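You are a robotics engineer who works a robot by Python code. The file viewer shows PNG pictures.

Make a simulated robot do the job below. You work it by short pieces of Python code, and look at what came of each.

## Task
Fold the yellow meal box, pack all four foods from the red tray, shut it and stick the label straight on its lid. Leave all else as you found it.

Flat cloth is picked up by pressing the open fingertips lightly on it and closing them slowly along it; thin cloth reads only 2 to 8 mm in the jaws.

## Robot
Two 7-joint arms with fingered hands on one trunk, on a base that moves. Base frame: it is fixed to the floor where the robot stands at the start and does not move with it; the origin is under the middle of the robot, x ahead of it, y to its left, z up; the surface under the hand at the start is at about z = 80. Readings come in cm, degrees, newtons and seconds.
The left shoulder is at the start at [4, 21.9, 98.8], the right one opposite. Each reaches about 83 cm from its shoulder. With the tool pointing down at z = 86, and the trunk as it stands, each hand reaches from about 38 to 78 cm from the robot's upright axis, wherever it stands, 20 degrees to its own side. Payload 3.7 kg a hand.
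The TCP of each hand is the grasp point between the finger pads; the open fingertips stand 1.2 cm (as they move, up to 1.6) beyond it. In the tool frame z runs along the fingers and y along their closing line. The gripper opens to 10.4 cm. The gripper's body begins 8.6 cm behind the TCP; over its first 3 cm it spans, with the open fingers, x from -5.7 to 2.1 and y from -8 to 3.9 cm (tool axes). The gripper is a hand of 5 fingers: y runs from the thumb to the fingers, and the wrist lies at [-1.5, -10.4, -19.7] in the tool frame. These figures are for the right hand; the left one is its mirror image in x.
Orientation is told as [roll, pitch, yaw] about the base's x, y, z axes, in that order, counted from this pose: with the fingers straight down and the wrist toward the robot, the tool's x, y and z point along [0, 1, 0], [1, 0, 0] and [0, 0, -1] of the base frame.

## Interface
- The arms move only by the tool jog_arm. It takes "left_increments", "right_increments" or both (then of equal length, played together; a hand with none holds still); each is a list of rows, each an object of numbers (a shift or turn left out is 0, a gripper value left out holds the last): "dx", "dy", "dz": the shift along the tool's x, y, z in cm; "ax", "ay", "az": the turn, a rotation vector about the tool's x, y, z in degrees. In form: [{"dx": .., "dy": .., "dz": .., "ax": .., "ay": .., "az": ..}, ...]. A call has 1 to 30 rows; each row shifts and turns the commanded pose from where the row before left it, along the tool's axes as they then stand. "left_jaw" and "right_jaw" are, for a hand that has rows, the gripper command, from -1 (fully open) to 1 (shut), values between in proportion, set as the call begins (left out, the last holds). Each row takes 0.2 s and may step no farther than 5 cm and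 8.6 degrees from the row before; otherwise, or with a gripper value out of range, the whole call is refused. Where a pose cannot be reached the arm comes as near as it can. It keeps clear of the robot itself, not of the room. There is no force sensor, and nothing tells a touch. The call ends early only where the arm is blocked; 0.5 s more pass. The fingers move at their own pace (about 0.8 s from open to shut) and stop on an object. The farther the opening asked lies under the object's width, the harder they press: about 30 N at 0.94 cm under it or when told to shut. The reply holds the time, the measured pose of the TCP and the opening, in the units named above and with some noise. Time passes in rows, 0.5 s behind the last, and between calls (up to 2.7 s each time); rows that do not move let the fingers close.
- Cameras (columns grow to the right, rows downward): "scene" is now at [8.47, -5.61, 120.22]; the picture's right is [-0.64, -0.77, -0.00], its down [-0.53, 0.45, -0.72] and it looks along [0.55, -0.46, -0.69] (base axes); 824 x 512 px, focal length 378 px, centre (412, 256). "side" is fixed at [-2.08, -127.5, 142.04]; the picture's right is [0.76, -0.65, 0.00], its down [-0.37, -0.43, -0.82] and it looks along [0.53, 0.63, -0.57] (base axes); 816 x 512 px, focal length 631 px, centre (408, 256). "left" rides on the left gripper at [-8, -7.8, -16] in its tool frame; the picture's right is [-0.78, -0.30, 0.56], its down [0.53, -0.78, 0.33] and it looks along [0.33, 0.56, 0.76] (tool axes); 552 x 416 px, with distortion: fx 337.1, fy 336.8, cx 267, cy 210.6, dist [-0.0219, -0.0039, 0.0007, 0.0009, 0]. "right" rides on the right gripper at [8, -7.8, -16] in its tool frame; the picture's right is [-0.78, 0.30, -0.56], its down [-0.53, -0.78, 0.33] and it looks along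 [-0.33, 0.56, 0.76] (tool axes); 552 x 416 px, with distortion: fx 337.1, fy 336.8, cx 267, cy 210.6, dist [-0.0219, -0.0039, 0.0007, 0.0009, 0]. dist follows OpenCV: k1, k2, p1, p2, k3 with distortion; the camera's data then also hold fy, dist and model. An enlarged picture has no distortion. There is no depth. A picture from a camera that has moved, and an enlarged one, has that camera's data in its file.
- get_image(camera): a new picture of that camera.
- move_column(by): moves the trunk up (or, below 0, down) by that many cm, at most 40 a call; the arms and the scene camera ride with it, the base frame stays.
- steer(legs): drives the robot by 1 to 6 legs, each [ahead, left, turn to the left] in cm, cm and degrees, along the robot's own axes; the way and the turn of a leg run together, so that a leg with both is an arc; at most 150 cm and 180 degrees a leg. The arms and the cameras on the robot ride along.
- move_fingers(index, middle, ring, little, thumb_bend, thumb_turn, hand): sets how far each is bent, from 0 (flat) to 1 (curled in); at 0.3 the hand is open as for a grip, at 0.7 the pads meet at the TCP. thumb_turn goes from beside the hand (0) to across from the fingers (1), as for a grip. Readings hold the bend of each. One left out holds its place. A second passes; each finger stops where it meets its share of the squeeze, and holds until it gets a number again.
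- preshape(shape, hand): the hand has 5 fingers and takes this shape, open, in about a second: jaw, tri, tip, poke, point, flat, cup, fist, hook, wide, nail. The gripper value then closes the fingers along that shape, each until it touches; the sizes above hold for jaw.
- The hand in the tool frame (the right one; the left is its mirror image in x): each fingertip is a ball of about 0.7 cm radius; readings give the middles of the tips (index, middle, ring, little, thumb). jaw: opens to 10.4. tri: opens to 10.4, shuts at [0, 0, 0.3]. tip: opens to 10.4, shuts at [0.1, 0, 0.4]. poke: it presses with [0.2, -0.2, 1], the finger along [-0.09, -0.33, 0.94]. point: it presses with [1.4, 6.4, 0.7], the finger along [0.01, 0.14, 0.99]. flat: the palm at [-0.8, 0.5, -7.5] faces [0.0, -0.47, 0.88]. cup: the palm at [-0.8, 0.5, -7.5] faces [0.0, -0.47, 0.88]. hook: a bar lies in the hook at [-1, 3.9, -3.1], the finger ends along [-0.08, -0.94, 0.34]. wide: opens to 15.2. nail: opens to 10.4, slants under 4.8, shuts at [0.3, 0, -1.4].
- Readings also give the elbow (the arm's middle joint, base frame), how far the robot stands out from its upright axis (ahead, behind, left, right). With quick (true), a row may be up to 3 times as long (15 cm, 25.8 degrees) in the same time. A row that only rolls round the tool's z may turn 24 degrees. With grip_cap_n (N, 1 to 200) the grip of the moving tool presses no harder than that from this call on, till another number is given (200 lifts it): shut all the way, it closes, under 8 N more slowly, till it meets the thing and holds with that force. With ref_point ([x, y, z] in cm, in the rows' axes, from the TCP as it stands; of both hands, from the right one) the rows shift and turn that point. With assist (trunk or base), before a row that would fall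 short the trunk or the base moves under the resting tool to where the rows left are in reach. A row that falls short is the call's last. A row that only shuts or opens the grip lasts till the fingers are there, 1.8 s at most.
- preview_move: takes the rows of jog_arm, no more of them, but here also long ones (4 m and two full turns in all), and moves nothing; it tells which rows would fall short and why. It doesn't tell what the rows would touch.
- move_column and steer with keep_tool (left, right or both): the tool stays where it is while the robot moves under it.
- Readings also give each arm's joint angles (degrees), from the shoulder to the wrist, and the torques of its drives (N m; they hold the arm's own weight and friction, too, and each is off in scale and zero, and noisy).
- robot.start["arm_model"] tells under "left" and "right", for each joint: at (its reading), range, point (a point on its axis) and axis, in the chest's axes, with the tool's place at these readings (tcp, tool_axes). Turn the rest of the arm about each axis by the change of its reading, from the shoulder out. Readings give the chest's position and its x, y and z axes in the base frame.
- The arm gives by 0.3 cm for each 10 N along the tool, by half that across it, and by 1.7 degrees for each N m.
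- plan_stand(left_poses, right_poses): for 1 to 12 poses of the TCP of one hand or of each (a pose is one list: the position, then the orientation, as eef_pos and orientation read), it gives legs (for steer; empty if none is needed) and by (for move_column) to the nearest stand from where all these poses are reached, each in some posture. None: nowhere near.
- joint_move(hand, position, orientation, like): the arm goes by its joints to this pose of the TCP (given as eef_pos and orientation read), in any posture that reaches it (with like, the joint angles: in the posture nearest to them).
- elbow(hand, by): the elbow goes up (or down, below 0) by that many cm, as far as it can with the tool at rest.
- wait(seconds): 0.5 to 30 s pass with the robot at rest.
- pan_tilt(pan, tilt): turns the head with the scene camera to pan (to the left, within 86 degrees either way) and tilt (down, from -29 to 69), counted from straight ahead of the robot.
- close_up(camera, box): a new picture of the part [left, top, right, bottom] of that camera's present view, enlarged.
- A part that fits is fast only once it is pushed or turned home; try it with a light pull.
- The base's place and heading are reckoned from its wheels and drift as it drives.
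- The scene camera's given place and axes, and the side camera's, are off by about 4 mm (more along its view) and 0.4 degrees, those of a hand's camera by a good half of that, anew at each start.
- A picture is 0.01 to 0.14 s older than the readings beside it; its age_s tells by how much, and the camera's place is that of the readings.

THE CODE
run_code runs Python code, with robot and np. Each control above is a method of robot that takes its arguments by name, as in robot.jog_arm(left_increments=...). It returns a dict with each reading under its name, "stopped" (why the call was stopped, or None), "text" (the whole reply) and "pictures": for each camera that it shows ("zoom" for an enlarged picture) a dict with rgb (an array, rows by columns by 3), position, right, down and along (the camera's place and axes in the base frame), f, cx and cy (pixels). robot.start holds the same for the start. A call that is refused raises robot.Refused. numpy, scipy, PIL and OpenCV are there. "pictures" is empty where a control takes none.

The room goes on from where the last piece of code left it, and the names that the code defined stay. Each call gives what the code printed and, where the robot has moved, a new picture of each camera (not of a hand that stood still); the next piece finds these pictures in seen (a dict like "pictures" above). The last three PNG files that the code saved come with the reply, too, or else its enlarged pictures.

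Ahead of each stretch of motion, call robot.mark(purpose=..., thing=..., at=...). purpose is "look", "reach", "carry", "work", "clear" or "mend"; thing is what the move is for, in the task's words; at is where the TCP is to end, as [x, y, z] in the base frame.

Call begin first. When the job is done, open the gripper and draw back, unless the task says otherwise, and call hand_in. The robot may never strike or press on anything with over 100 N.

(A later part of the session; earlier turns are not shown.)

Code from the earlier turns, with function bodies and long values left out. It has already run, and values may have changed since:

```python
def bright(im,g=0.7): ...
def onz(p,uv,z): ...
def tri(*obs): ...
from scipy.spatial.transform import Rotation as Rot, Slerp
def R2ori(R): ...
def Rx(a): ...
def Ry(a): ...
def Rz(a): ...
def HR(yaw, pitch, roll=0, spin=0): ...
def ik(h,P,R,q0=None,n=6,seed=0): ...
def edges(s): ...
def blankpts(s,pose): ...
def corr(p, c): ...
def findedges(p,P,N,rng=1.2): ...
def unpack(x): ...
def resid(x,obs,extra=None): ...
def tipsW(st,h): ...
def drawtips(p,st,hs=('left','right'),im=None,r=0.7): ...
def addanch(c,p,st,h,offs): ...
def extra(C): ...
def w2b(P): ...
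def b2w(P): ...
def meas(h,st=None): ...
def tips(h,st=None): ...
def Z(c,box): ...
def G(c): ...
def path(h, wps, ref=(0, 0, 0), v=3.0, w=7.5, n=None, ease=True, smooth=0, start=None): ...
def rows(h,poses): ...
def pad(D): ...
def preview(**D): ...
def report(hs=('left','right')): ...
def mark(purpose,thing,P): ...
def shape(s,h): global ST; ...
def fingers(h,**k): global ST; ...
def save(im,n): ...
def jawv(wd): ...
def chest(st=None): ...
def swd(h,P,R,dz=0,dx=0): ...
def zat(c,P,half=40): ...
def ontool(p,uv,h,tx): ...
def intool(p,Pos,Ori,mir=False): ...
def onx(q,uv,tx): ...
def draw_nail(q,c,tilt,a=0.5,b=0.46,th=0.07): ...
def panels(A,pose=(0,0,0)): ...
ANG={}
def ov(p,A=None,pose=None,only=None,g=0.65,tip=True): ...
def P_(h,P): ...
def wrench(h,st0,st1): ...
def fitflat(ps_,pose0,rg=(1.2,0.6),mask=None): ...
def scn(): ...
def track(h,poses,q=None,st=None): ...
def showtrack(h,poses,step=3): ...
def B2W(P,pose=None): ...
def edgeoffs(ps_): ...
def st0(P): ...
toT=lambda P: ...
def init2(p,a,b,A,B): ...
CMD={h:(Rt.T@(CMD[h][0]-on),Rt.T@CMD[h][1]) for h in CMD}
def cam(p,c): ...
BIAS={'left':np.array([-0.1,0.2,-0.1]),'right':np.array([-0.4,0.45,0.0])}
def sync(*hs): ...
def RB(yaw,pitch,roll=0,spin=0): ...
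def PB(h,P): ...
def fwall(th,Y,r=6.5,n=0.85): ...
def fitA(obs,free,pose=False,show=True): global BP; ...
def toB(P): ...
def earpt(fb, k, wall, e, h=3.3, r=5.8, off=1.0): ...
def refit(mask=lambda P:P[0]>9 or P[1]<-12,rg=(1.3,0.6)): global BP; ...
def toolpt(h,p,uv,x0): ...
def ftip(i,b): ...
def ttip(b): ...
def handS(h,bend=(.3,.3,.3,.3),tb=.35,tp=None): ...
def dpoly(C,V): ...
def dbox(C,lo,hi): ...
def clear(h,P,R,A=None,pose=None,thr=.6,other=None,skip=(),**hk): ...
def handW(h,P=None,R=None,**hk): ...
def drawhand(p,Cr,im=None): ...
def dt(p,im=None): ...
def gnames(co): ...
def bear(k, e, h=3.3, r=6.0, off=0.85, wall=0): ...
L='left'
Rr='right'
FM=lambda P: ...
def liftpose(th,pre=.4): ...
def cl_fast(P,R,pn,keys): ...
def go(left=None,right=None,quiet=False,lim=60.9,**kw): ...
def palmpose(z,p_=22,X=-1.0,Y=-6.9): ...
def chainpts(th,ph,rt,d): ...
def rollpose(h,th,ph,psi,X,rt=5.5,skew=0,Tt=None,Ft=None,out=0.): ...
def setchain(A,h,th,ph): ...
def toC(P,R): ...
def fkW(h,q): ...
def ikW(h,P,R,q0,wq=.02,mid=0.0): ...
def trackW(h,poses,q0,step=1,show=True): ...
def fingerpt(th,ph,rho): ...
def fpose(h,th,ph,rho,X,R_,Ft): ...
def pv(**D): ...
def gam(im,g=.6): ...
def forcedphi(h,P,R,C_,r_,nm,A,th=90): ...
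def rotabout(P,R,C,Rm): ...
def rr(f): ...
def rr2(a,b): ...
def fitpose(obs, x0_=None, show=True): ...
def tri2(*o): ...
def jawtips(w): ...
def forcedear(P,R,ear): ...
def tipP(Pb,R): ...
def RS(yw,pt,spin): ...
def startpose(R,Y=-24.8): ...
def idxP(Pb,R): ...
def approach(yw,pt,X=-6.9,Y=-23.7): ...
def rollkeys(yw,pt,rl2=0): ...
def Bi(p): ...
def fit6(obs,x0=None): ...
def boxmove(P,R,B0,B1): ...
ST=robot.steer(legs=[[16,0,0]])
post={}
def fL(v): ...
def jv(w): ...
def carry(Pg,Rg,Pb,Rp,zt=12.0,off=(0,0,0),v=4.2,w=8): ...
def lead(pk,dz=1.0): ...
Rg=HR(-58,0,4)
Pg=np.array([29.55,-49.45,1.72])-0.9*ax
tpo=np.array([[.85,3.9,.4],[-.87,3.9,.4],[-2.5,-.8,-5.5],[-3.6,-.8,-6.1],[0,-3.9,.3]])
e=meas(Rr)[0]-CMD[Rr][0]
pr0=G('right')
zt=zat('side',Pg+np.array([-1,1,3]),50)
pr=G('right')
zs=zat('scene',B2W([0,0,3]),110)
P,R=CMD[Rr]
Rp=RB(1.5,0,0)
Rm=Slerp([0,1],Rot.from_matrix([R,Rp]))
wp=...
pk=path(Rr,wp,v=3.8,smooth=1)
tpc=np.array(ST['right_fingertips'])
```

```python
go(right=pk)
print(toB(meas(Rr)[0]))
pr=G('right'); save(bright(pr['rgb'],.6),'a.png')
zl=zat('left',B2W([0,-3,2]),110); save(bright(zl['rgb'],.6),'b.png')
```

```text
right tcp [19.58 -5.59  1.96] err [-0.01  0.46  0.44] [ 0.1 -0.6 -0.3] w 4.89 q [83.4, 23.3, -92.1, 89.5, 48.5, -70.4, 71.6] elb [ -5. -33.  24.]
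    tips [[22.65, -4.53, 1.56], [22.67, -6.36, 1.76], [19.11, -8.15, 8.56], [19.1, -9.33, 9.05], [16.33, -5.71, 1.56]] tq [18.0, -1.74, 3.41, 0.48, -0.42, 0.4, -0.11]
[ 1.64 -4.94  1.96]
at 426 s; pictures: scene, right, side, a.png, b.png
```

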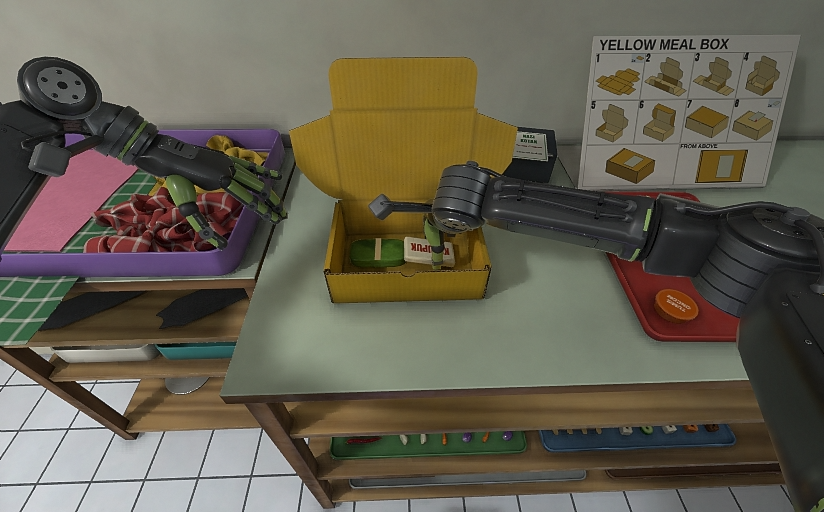

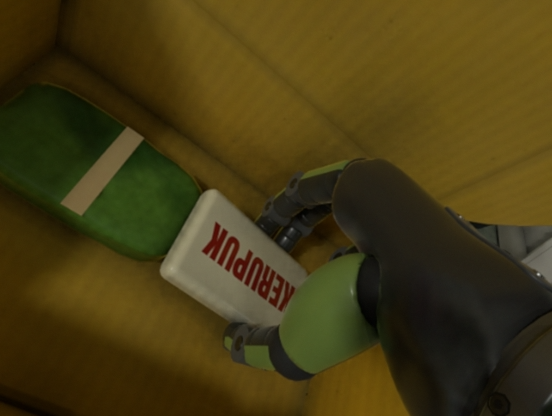

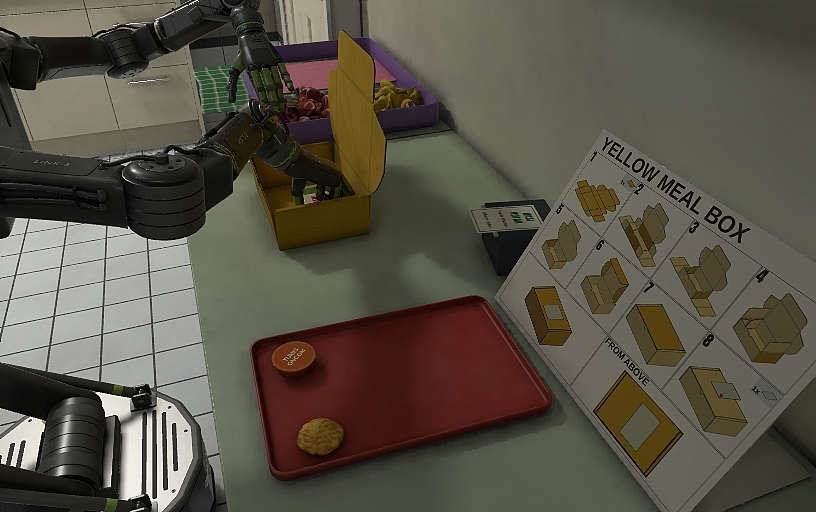

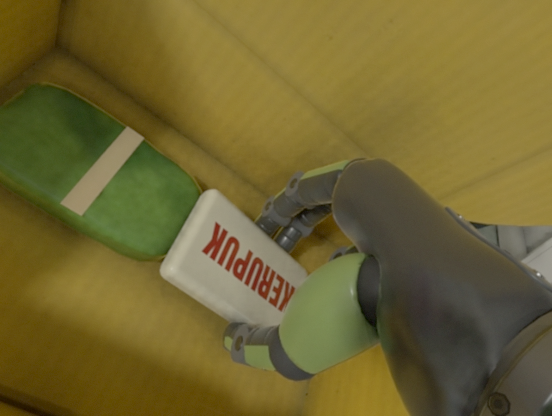

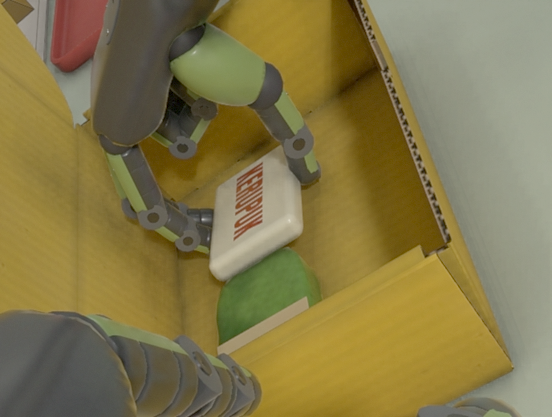

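```python
P,R=CMD[Rr]; Rp2=RB(1.5,0,-4)
pk=path(Rr,[(P+np.array([0,-.55,.45]),RB(1.5,0,-2)),(P+np.array([0,-.75,0.0]),Rp2)],n=3,ease=False)
mark('mend','kerupuk pack',pk[-1][0])
go(right=pk)
print(toB(meas(Rr)[0]))
pr=G('right'); save(bright(pr['rgb'],.6),'a.png')
zl=zat('left',B2W([0,-3,2]),110); save(bright(zl['rgb'],.6),'b.png')
```

```text
right tcp [19.56 -6.61  1.53] err [-0.03  0.19  0.01] [ 0.1 -0.1  0. ] w 4.91 q [84.0, 22.7, -93.4, 89.4, 48.1, -72.9, 70.3] elb [ -5. -33.  24.]
    tips [[22.72, -5.78, 1.07], [22.82, -7.42, 1.12], [19.15, -8.7, 8.3], [19.15, -9.84, 8.87], [16.32, -6.76, 1.16]] tq [23.62, -1.12, 4.91, 0.51, -0.71, 0.05, -0.04]
[ 1.62 -5.96  1.53]
at 427 s; pictures: scene, right, side, a.png, b.png
```

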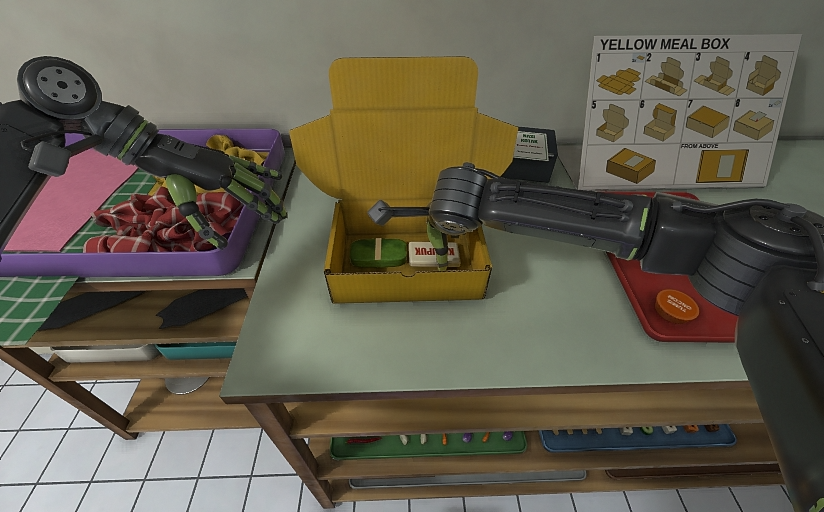

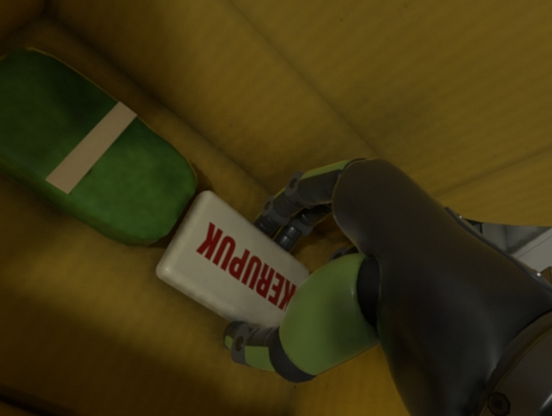

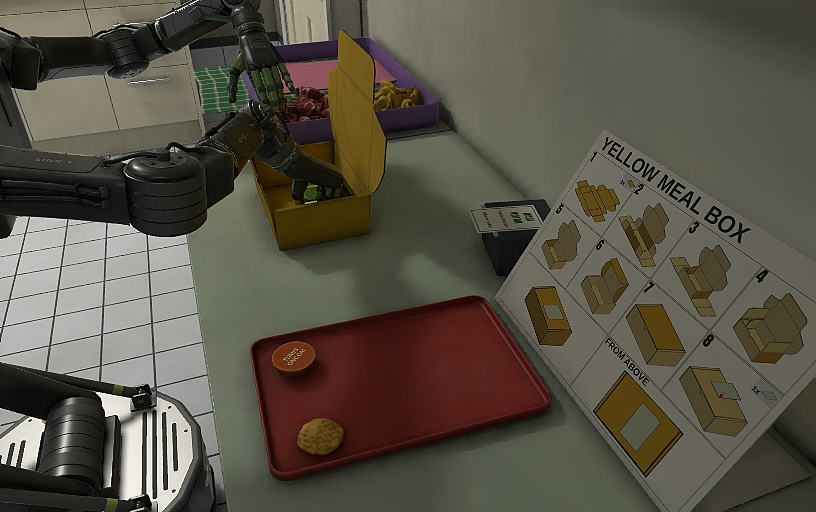

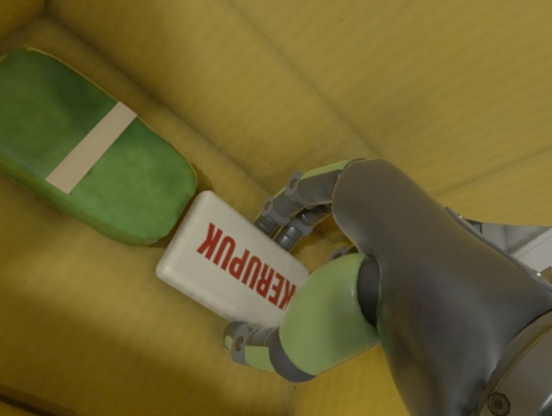

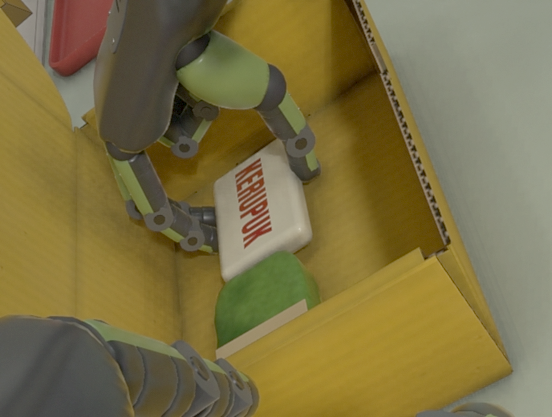

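```python
p=post['tray']
print('rim near',[onz(p,uv,z).round(1) for uv,z in (((500,398),1.3),((500,424),0.2))],'rim left',[onz(p,uv,z).round(1) for uv,z in (((212,190),.6),((195,205),1.3))])
P,R=CMD[Rr]
Rg=HR(28,0); Pg=np.array([6.45,-42.4,1.68])
Rm=Slerp([0,1],Rot.from_matrix([R,Rg]))
wp=[(P+np.array([0,.3,3]),R),(P+np.array([-1.5,0,9]),R),(np.array([15,-16,11.3]),Rm(.3).as_matrix()),(np.array([10,-30,10.0]),Rm(.75).as_matrix()),(Pg+np.array([.5,2.0,6.5]),Rg),(P_(Rr,Pg+np.array([0,0,3.8])),Rg)]
pk=path(Rr,wp,v=4.3,smooth=1)
for i,(P_i,R_i) in enumerate(pk):
    c=clear(Rr,P_i,R_i,tp=tpo,thr=.6,skip=('table','base','tray'))
    if c: print(i,c)
print(len(pk),pv(right=pk+[(Pg,Rg)])); showtrack(Rr,pk,4)
mark('clear','kerupuk pack',CMD[Rr][0])
go(right=[CMD[Rr]],right_jaw=jv(5.9),quiet=True); print(ST['right_gripper_width'])
mark('reach','orange cup',Pg)
go(right=pk)
pr=G('right'); save(dt(pr,im=bright(pr['rgb'],.6)),'a.png')
zs=zat('scene',B2W([0,0,3]),110); save(ov(zs,tip=False,only=['base','f','sl','sr','b']),'b.png')
```

```text
rim near [array([  1.5, -43.2,   1.3]), array([  1.2, -43.6,   0.2])] rim left [array([ 10.8, -38.3,   0.6]), array([  9.6, -36.8,   1.3])]
13 14 every row is in reach
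0 [ 86.  23. -92.  91.  51. -75.  69.] elb [ -5. -33.  26.] wr [ 9. -7. 24.] e 0.0 swd 45.9
4 [ 92.  43. -87. 106.  61. -74.  56.] elb [-10. -42.  29.] wr [  5. -17.  31.] e 0.0 swd 39.8
8 [ 89.  72. -85. 111.  79. -58.  18.] elb [-24. -51.  28.] wr [  1. -35.  30.] e 0.0 swd 37.9
12 [ 83.  86. -87. 100. 101. -50. -21.] elb [-31. -53.  28.] wr [ -2. -49.  25.] e 0.0 swd 42.5
12 [ 83.  86. -87. 100. 101. -50. -21.] elb [-31. -53.  28.] wr [ -2. -49.  25.] e 0.0 swd 42.5
5.95
right tcp [  6.5  -42.04   5.39] err [-0.05  0.26  0.01] [ 0.  -0.2 -0.3] w 5.91 q [79.4, 85.5, -83.8, 100.5, 99.6, -50.0, -18.8] elb [-31. -53.  27.]
    tips [[9.26, -39.65, 5.01], [10.17, -41.13, 5.04], [7.01, -44.64, 10.9], [7.51, -45.73, 11.51], [3.16, -43.76, 5.09]] tq [11.12, 1.42, 5.89, 0.26, -0.13, 0.85, 0.05]
at 433 s; pictures: scene, right, side, a.png, b.png
```

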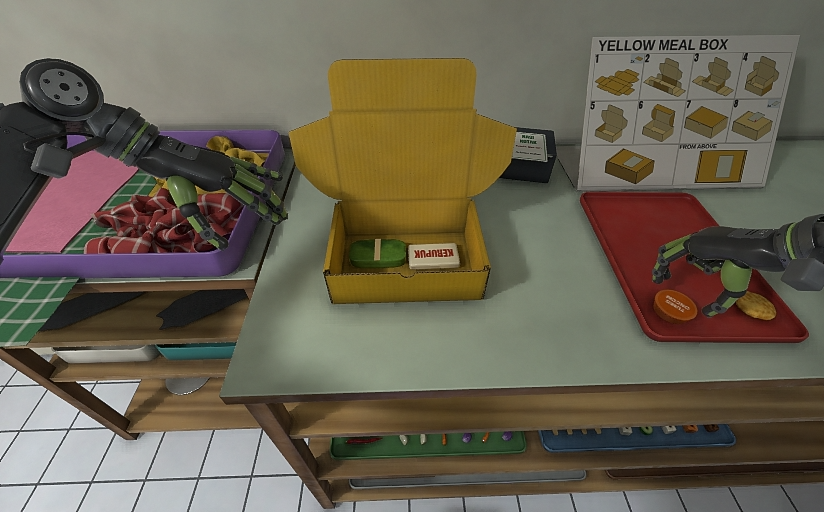

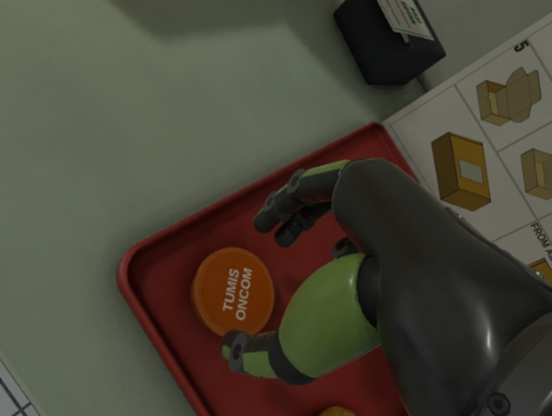

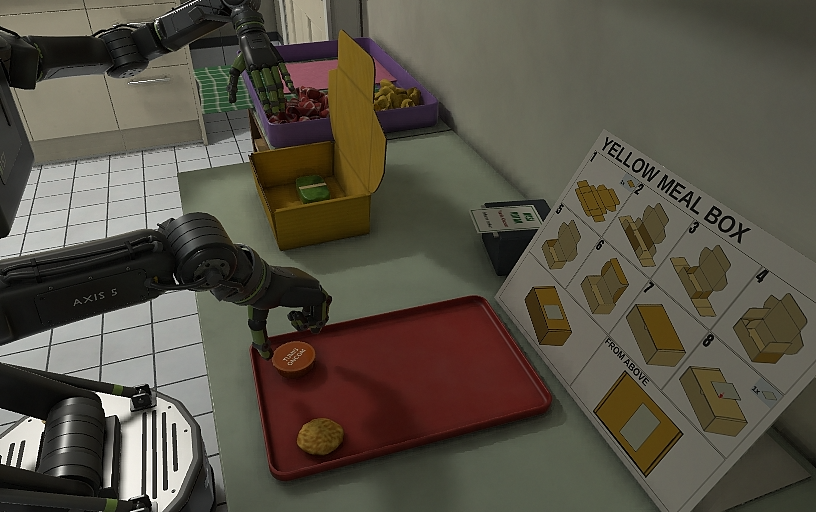

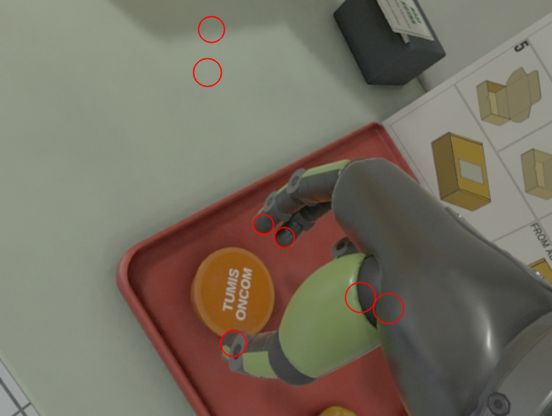

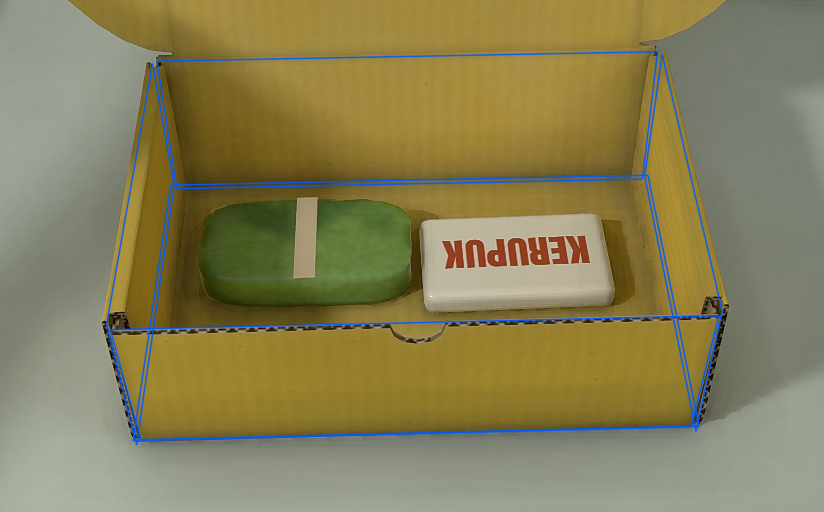

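```python
print(onz(pr,(235.5,291),2.24))
zs2=zs
print('parcel front',toB(onz(zs,(300,305),.5)),'pack front',toB(onz(zs,(520,309),.4)))
Rg=HR(32,0); Pg=np.array([6.55,-42.35,1.62])
BIAS[Rr]=np.array([-0.05,0.12,0.03])
pk=path(Rr,[(P_(Rr,Pg+np.array([0,0,2.3])),Rg),(P_(Rr,Pg),Rg)],v=1.3)
go(right=pk,right_jaw=jv(7.1))
pr=G('right'); save(dt(pr,im=bright(pr['rgb'],.6)),'a.png')
zs=zat('scene',Pg,50); save(bright(zs['rgb'],.6),'b.png')
```

```text
[  6.53 -42.31   2.24]
parcel front [-0.61  5.37  0.5 ] pack front [-1.09 -5.    0.4 ]
right tcp [  6.7  -42.21   1.69] err [0.1  0.26 0.1 ] [ 0.1 -0.2 -0.1] w 6.98 q [74.9, 83.5, -85.4, 96.8, 103.9, -45.5, -28.2] elb [-30. -53.  27.]
    tips [[9.79, -39.27, 1.32], [10.71, -40.65, 1.43], [7.41, -44.77, 7.2], [7.98, -45.83, 7.81], [2.97, -44.6, 1.34]] tq [10.52, 3.13, 5.21, 0.99, -0.1, 0.55, 0.0]
at 434 s; pictures: scene, right, side, a.png, b.png
```

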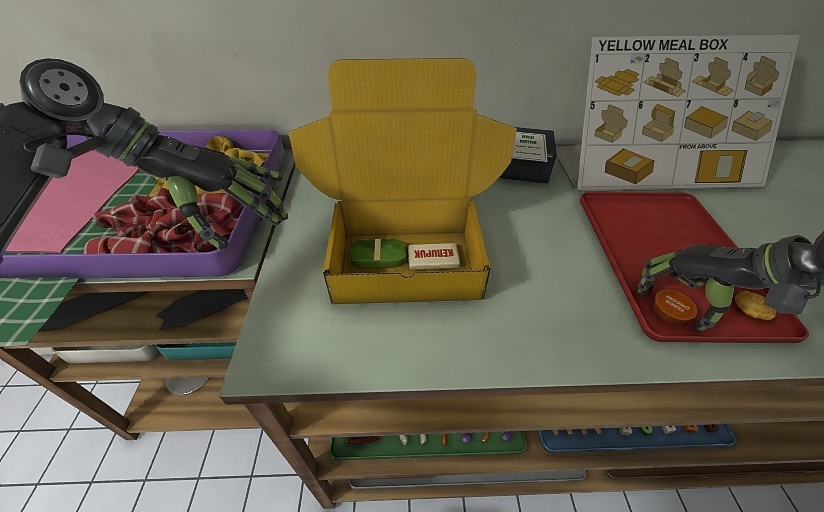

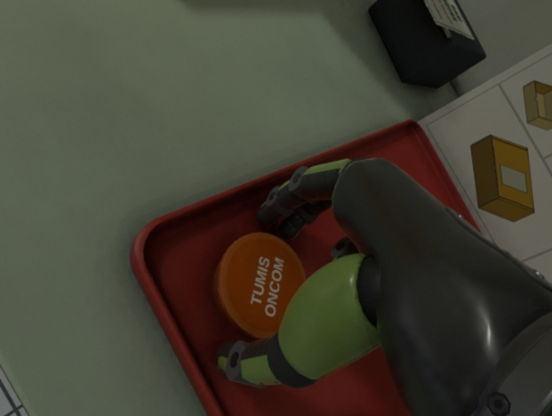

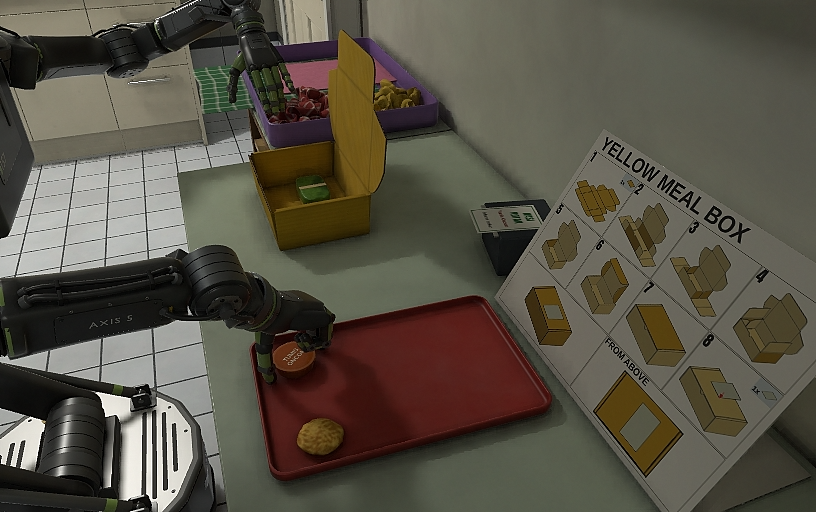

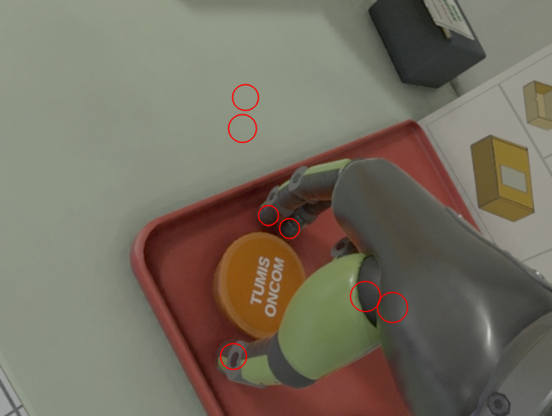

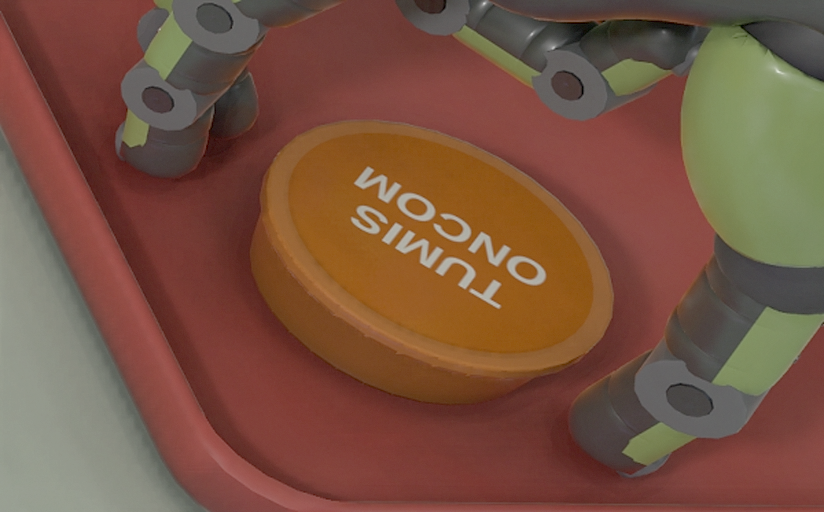

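```python
go(right=[CMD[Rr]],right_jaw=1,grip_cap_n=10)
print(ST['right_bend'],ST['right_fingertips']); pr0=G('right')
P,R=CMD[Rr]
mark('carry','orange cup',B2W([-4,4.3,1.6]))
go(right=path(Rr,[(P+np.array([.3,.7,3.2]),R)],n=3))
print(ST['right_bend'],ST['right_fingertips'])
zs=zat('scene',Pg+np.array([.3,.7,3.2]),50); save(bright(zs['rgb'],.6),'b.png'); pr=G('right')
save(np.hstack([bright(pr0['rgb'],.6),bright(pr['rgb'],.6)]),'c.png')
```

```text
right tcp [  6.73 -42.18   1.74] err [0.13 0.29 0.15] [ 0.2 -0.3 -0.1] w 5.74 q [74.9, 83.6, -85.4, 96.9, 103.9, -45.4, -28.2] elb [-30. -53.  27.]
    tips [[9.05, -39.62, 1.36], [10.34, -40.97, 1.33], [7.43, -44.74, 7.25], [8.0, -45.8, 7.86], [3.68, -44.09, 1.42]] tq [10.58, 3.26, 4.71, 0.56, -0.22, 0.23, 0.03]
[0.49, 0.47, 0.95, 0.96, 0.48, 1.0] [[0.94, 3.32, 0.4], [-0.88, 3.7, 0.43], [-2.55, -0.73, -5.51], [-3.75, -0.8, -6.12], [-0.01, -3.6, 0.3]]
right tcp [  6.87 -41.77   4.72] err [-0.03  0.   -0.07] [ 0.1 -0.1 -0.1] w 4.85 q [77.6, 83.9, -82.6, 98.3, 102.7, -50.6, -24.9] elb [-30. -53.  27.]
    tips [[8.95, -39.42, 4.34], [10.07, -40.88, 4.39], [7.64, -44.32, 10.77], [8.12, -45.2, 11.29], [4.06, -43.54, 4.4]] tq [13.1, 2.79, 6.28, 0.68, 0.03, 0.72, 0.01]
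[0.52, 0.51, 0.98, 0.99, 0.5, 1.0] [[0.89, 3.01, 0.39], [-0.94, 3.19, 0.34], [-2.58, -0.68, -6.05], [-3.58, -0.74, -6.57], [-0.02, -3.32, 0.31]]
at 436 s; pictures: scene, right, side, b.png, c.png
```

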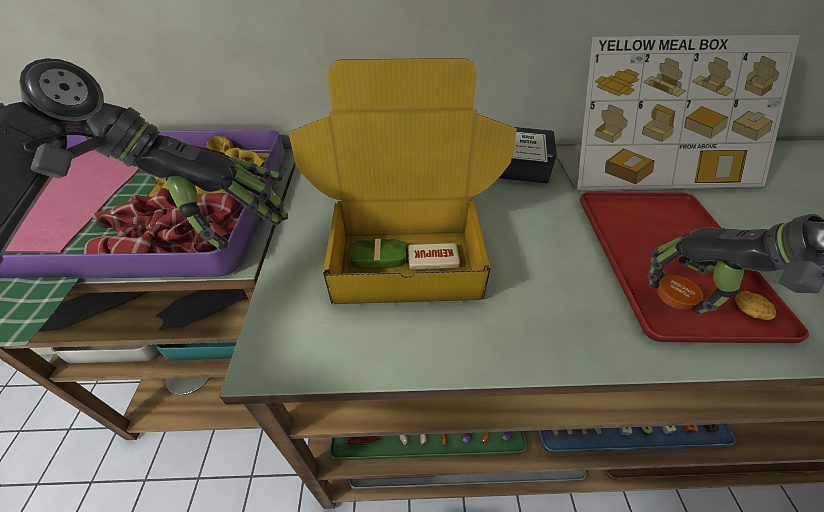

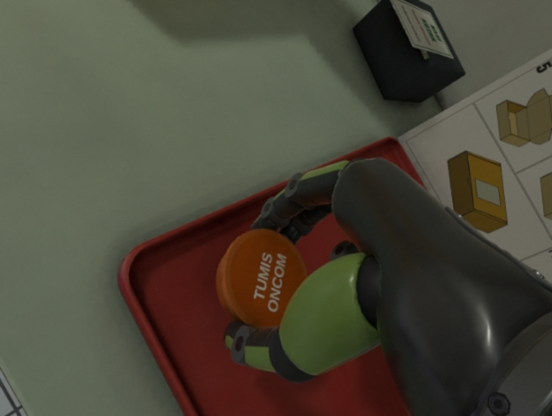

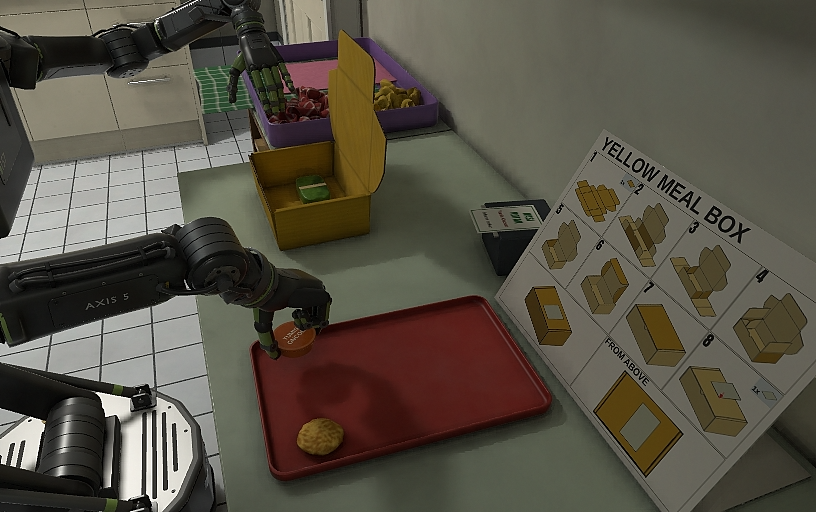

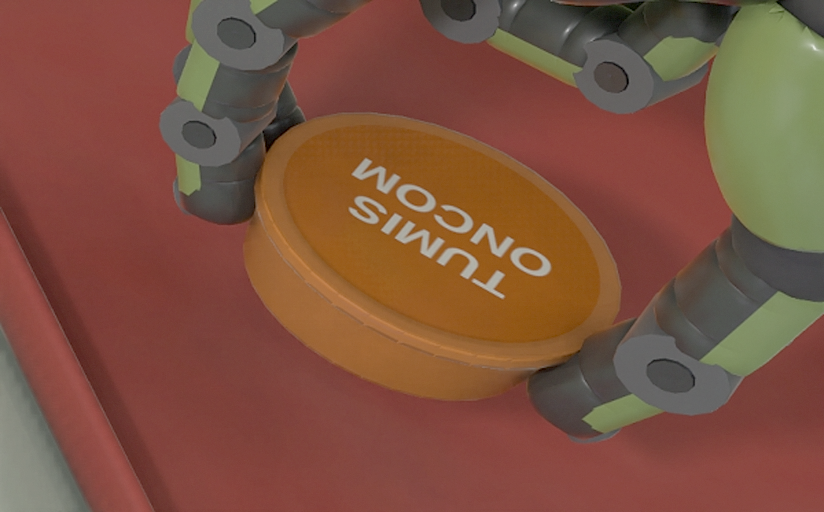

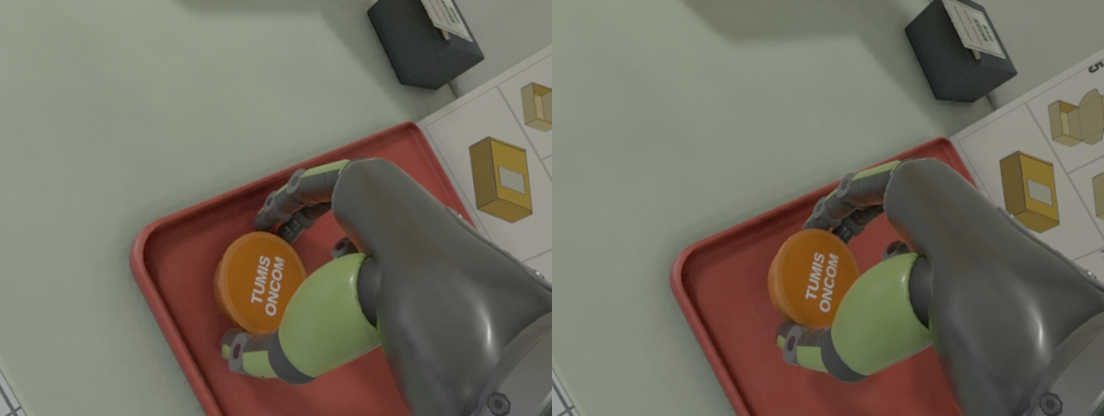

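```python
c_=tri((zs,(438,232)),(pr,(264,279))); P,R=meas(Rr); off=R.T@(c_[0]-P); print(c_,off)
P,R=CMD[Rr]; Rp=RB(78,0,0)
BIAS[Rr]=np.array([-0.05,0.15,0.1])
Rm=Slerp([0,1],Rot.from_matrix([R,Rp]))
tg_=B2W([-4.0,4.2,0])-Rp@np.array([off[0],off[1],0]); 
def at(z,d=(0,0)): return P_(Rr,np.array([tg_[0]+d[0],tg_[1]+d[1],z]))
wp=[(P+np.array([1,5,4.0]),Rm(.1).as_matrix()),(np.array([11,-22,11]),Rm(.5).as_matrix()),(at(11.2,(.5,-12)),Rm(.85).as_matrix()),(at(10.6,(.3,-2.5)),Rp),(at(7.5,(.1,-.3)),Rp),(at(4.5),Rp),(at(1.5),Rp)]
pk=path(Rr,wp,v=3.8,smooth=1)
tpc=np.array(ST['right_fingertips'])
for i,(P_i,R_i) in enumerate(pk):
    c=clear(Rr,P_i,R_i,tp=tpc,thr=1.2,skip=('table','base','tray'),other=handW(L))
    if c: print(i,c)
print([toB(p_[0]).round(1).tolist() for p_ in pk]); print(pv(right=pk)); showtrack(Rr,pk,5)
```

```text
(array([  6.56, -41.57,   5.65]), [0.15, 0.15]) [ 0.33 -0.15 -0.93]
[[-10.6, -39.4, 6.2], [-10.1, -36.8, 7.9], [-9.4, -33.5, 9.1], [-8.7, -30.0, 9.7], [-8.0, -26.4, 10.2], [-7.2, -22.8, 10.7], [-6.3, -19.3, 11.0], [-5.3, -15.8, 11.0], [-4.3, -12.2, 11.1], [-3.5, -8.7, 11.0], [-3.2, -5.1, 10.9], [-3.2, -1.5, 10.6], [-3.3, 1.6, 9.4], [-3.5, 3.5, 6.8], [-3.6, 4.1, 3.7], [-3.6, 4.1, 1.4]]
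16 every row is in reach
0 [ 79.  82. -82. 100. 102. -53. -23.] elb [-29. -53.  27.] wr [ -1. -47.  26.] e 0.0 swd 42.5
5 [ 85.  62. -79. 101. 100. -61. -18.] elb [-19. -49.  27.] wr [  6. -33.  30.] e 0.0 swd 41.9
10 [ 87.  31. -80.  84. 101. -64. -25.] elb [ -7. -37.  27.] wr [ 13. -16.  31.] e 0.0 swd 48.1
15 [ 79.  18. -85.  75.  96. -55. -28.] elb [ -5. -30.  22.] wr [14. -7. 21.] e 0.0 swd 50.8
15 [ 79.  18. -85.  75.  96. -55. -28.] elb [ -5. -30.  22.] wr [14. -7. 21.] e 0.0 swd 50.8
at 436 s; pictures: scene, side
```

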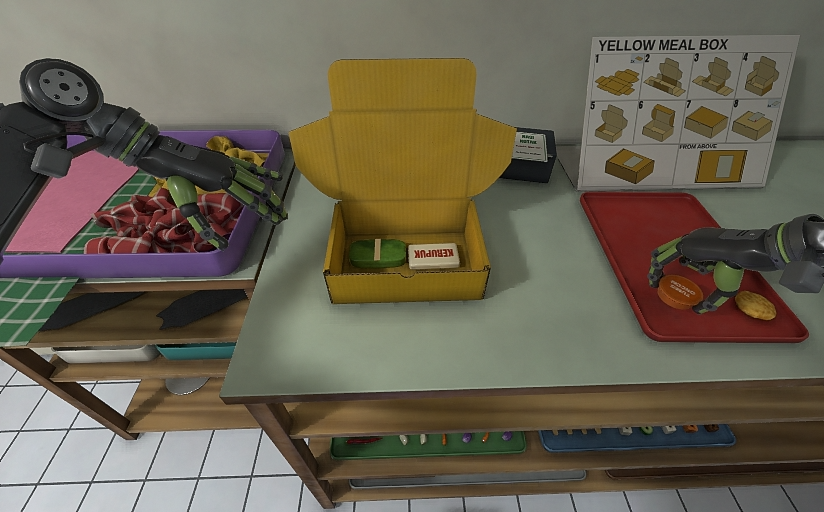

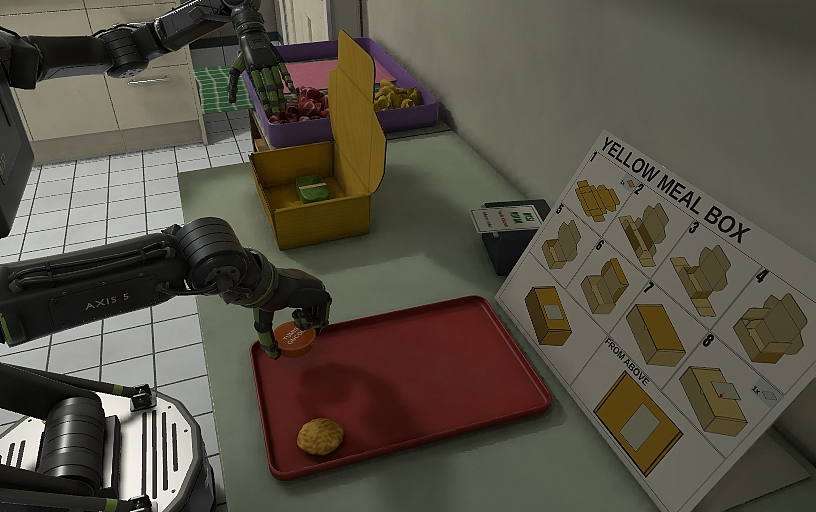

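```python
print(len(pk)); print(pk[0][0], pk[-1][0])
print(meas(Rr))
```

```text
16
[  7.25 -40.     6.21] [14.36  3.49  1.4 ]
(array([  6.87, -41.77,   4.72]), array([[-0.53,  0.85,  0.  ],
       [ 0.85,  0.53,  0.  ],
       [ 0.  ,  0.  , -1.  ]]))
at 436 s; pictures: none, as the robot has not moved
```

```python
for P,R in pk: print(np.round(P,2), np.round(toB(P),2))
go(right=pk)
print(meas(Rr)[0], toB(meas(Rr)[0]))
```

```text
[  7.25 -40.     6.21] [-10.63 -39.37   6.21]
[  7.78 -37.39   7.87] [-10.1  -36.75   7.87]
[  8.46 -34.1    9.07] [ -9.43 -33.47   9.07]
[  9.2  -30.59   9.71] [ -8.7  -29.96   9.71]
[  9.94 -27.04  10.25] [ -7.96 -26.4   10.25]
[ 10.73 -23.48  10.7 ] [ -7.18 -22.85  10.7 ]
[ 11.62 -19.94  10.96] [ -6.3  -19.3   10.96]
[ 12.6  -16.4   11.04] [ -5.32 -15.76  11.04]
[ 13.61 -12.87  11.07] [ -4.31 -12.23  11.07]
[14.42 -9.32 11.04] [-3.52 -8.67 11.04]
[14.74 -5.7  10.91] [-3.2  -5.05 10.91]
[14.72 -2.11 10.57] [-3.22 -1.46 10.57]
[14.61  0.98  9.39] [-3.34  1.62  9.39]
[14.47  2.83  6.75] [-3.48  3.47  6.75]
[14.38  3.43  3.69] [-3.57  4.07  3.69]
[14.36  3.49  1.4 ] [-3.59  4.13  1.4 ]
right tcp [14.54  3.66  1.52] err [0.17 0.17 0.12] [ 0.2 -0.2  0.1] w 4.73 q [81.6, 17.9, -88.6, 75.5, 98.8, -52.5, -27.9] elb [ -4. -30.  23.]
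    tips [[14.22, 6.77, 1.12], [15.99, 6.54, 1.14], [16.83, 2.72, 8.15], [18.06, 2.41, 8.61], [13.87, 0.41, 1.2]] tq [23.87, -0.11, 5.58, 1.16, -0.07, 0.74, -0.1]
[14.54  3.66  1.52] [-3.42  4.3   1.52]
at 439 s; pictures: scene, right, side
```

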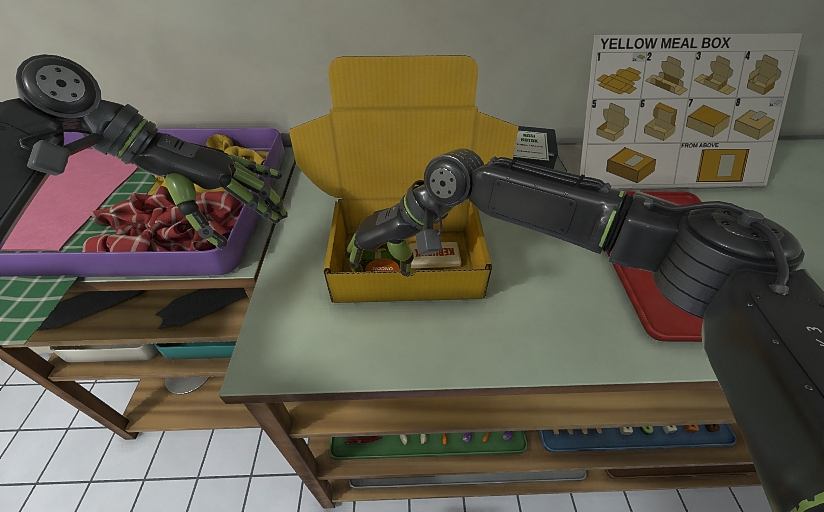

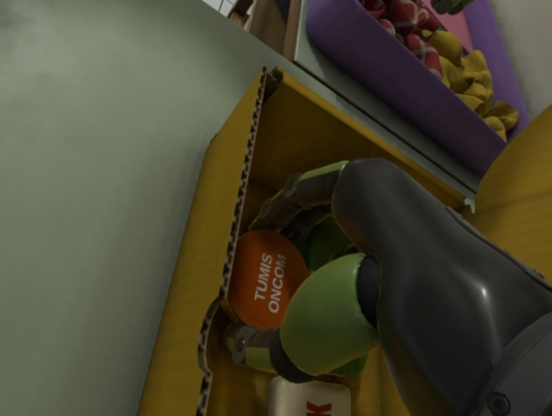

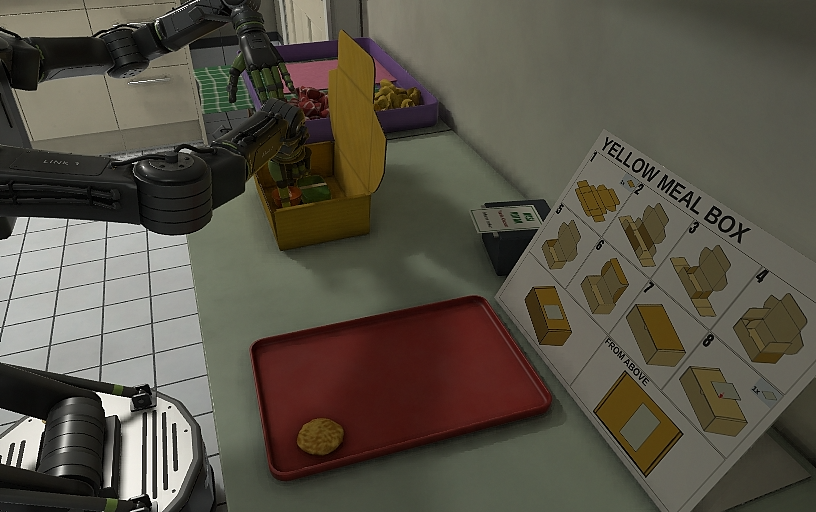

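```python
z1=zat('left',B2W((-3.8,4.2,1.5)),9); z2=zat('right',B2W((-3.8,4.2,1.5)),7)
save(bright(z1) if False else z1['rgb'],'a.png'); save(z2['rgb'],'b.png')
```

```text
at 439 s; pictures: a.png, b.png
```

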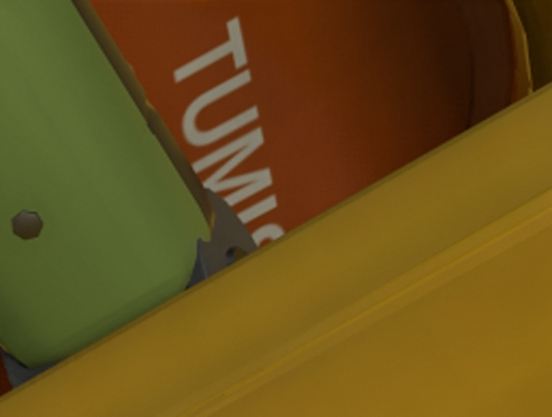

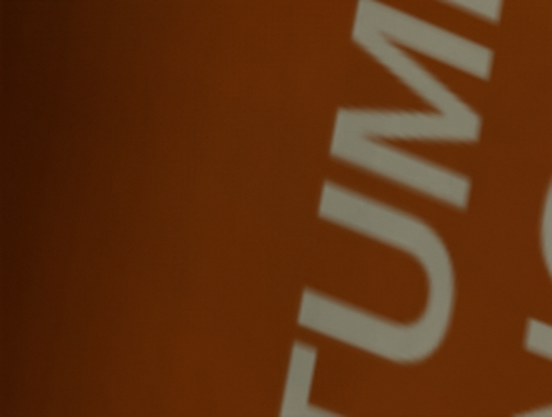

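```python
z1=zat('left',B2W((-3.8,4.2,1.5)),70); z2=zat('right',B2W((-3.8,4.2,1.5)),90); z3=zat('side',B2W((-3.8,4.2,1.5)),45)
save(z1['rgb'],'a.png'); save(z2['rgb'],'b.png'); save(z3['rgb'],'c.png')
```

```text
at 439 s; pictures: a.png, b.png, c.png
```

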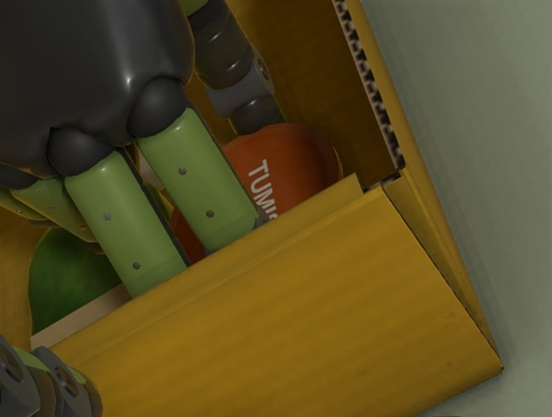

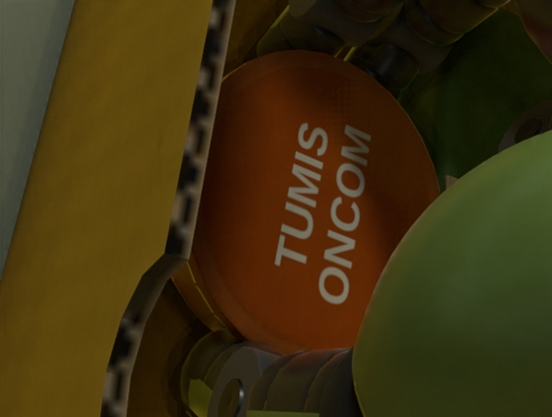

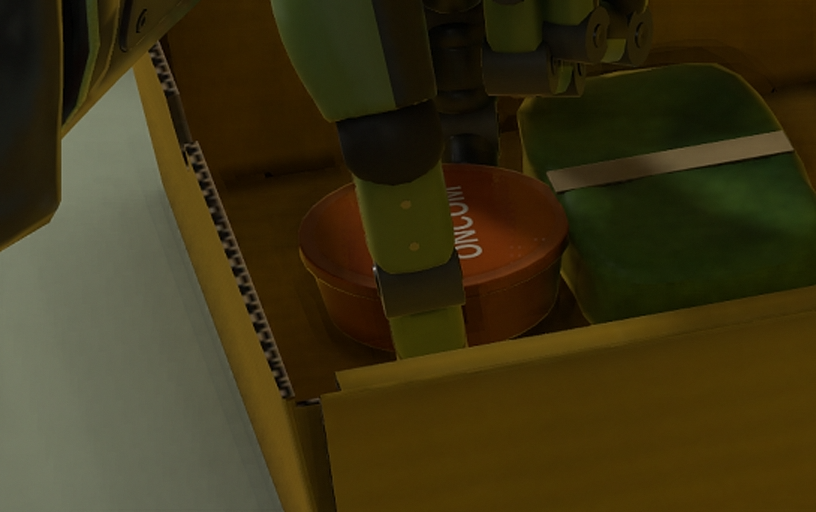

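```python
P0,R0_=CMD[Rr]
F=np.array([6.7,-56.06,0])
for yaw in (15,20,25,30,35):
    R=HR(yaw,0)
    print(yaw, swd(Rr,F+[0,0,1.6],R), swd(Rr,F+[0,0,5],R))
Rf=HR(28,0)
wps=[(P0+[0,0,6.0],R0_),(P0+[0.2,-2.0,9.6],R0_),(B2W((-3.3,-9,11.0)),RB(70,0)),(np.array([11.5,-24,10.8]),HR(55,0)),(np.array([7.6,-50,8]),HR(31,0)),(P_(Rr,F+[0,0,4.6]),Rf)]
pf=path(Rr,wps,v=4.2,w=8,smooth=1)
print(len(pf)); print(pv(right=pf))
showtrack(Rr,pf,2)
```

```text
15 50.53043877271973 50.21139782323907
20 51.416115014908534 51.102603769537055
25 52.31705376731095 52.008973684275915
30 53.22579892867546 52.923009177443696
35 54.135215973329764 53.83754115186779
18
18 every row is in reach
0 [ 84.  19. -88.  77. 100. -55. -27.] elb [ -4. -30.  25.] wr [14. -7. 24.] e 0.0 swd 50.3
2 [ 89.  22. -85.  79. 104. -61. -27.] elb [ -5. -32.  28.] wr [ 14. -10.  30.] e 0.0 swd 49.7
4 [ 90.  34. -84.  86. 104. -62. -25.] elb [ -8. -38.  28.] wr [ 13. -17.  31.] e 0.0 swd 47.5
6 [ 90.  47. -84.  93. 104. -61. -24.] elb [-12. -44.  28.] wr [ 10. -25.  31.] e 0.0 swd 45.1
8 [ 89.  60. -84.  98. 104. -61. -23.] elb [-17. -48.  28.] wr [  7. -32.  30.] e 0.0 swd 43.3
10 [ 88.  70. -83.  97. 105. -61. -26.] elb [-22. -51.  28.] wr [  5. -40.  30.] e 0.0 swd 43.4
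12 [ 86.  77. -83.  93. 108. -60. -32.] elb [-26. -52.  27.] wr [  2. -47.  29.] e 0.0 swd 45.0
14 [ 84.  82. -83.  85. 111. -61. -38.] elb [-29. -53.  27.] wr [  0. -54.  28.] e 0.0 swd 47.7
16 [ 81.  83. -85.  73. 117. -60. -48.] elb [-30. -53.  27.] wr [ -1. -60.  25.] e 0.0 swd 51.3
17 [ 80.  82. -85.  68. 120. -60. -53.] elb [-29. -53.  27.] wr [ -2. -62.  24.] e 0.0 swd 52.7
at 439 s; pictures: scene, side
```

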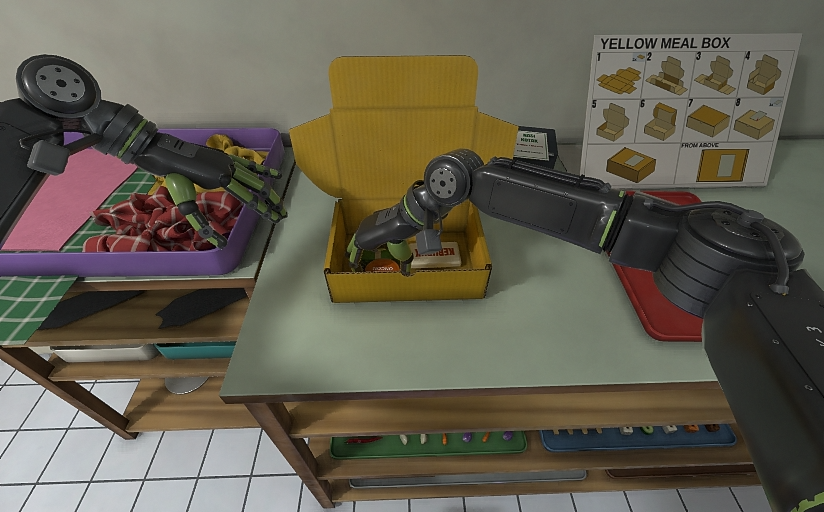

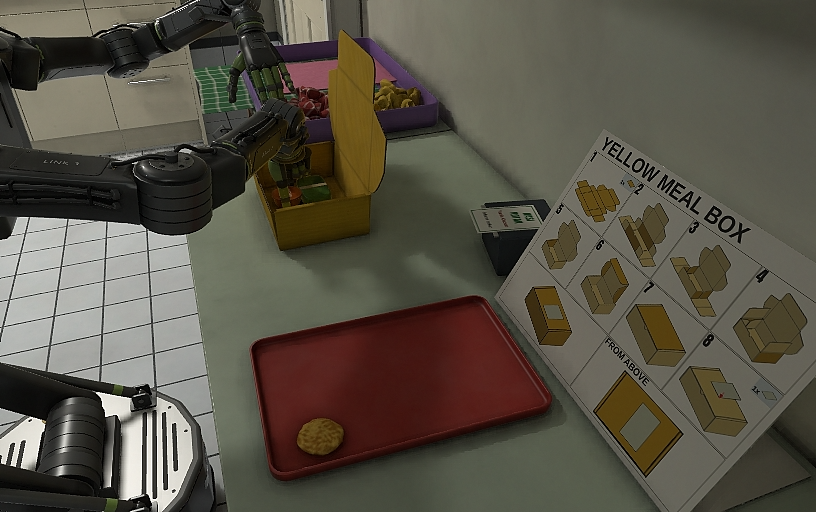

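```python
tp7=np.array([[.6,4.3,.35],[-1.1,4.3,.4],[-2.7,-.5,-6.6],[-4,-.4,-7],[0,-4.3,.25]])
for i,(P,R) in enumerate(pf[:9]): 
    c=clear(Rr,P+BIAS[Rr],R,tp=tp7,thr=.6,skip=('base',))
    print(i,c)
mark('clear','cup of oncom',P0+[0,0,9])
go(right=[CMD[Rr]],right_jaw=jv(7.1))
mark('reach','fritter',F+[0,0,4.6])
go(right=pf)
```

```text
0 {}
1 {}
2 {}
3 {}
4 {}
5 {}
6 {}
7 {}
8 {}
right tcp [14.47  3.42  1.55] err [ 0.11 -0.06  0.15] [ 0.3 -0.3  0. ] w 6.99 q [81.5, 18.3, -88.5, 75.8, 98.8, -52.5, -28.1] elb [ -5. -31.  23.]
    tips [[14.47, 7.85, 1.2], [16.18, 7.37, 1.19], [16.75, 2.25, 7.07], [17.71, 1.75, 7.83], [13.57, -0.9, 1.22]] tq [24.13, -0.47, 5.5, 1.44, 0.07, 0.56, -0.02]
right tcp [  6.74 -55.98   4.67] err [-0.01  0.23  0.17] [-0.2  0.2  0.2] w 7.05 q [76.3, 82.7, -80.5, 70.1, 117.6, -59.7, -51.3] elb [-30. -53.  27.]
    tips [[10.11, -53.12, 4.28], [10.95, -54.71, 4.25], [7.37, -58.45, 10.19], [7.62, -59.51, 10.95], [2.85, -58.08, 4.38]] tq [12.39, 3.74, 5.7, 0.58, 0.24, 0.56, 0.04]
at 446 s; pictures: scene, right, side
```

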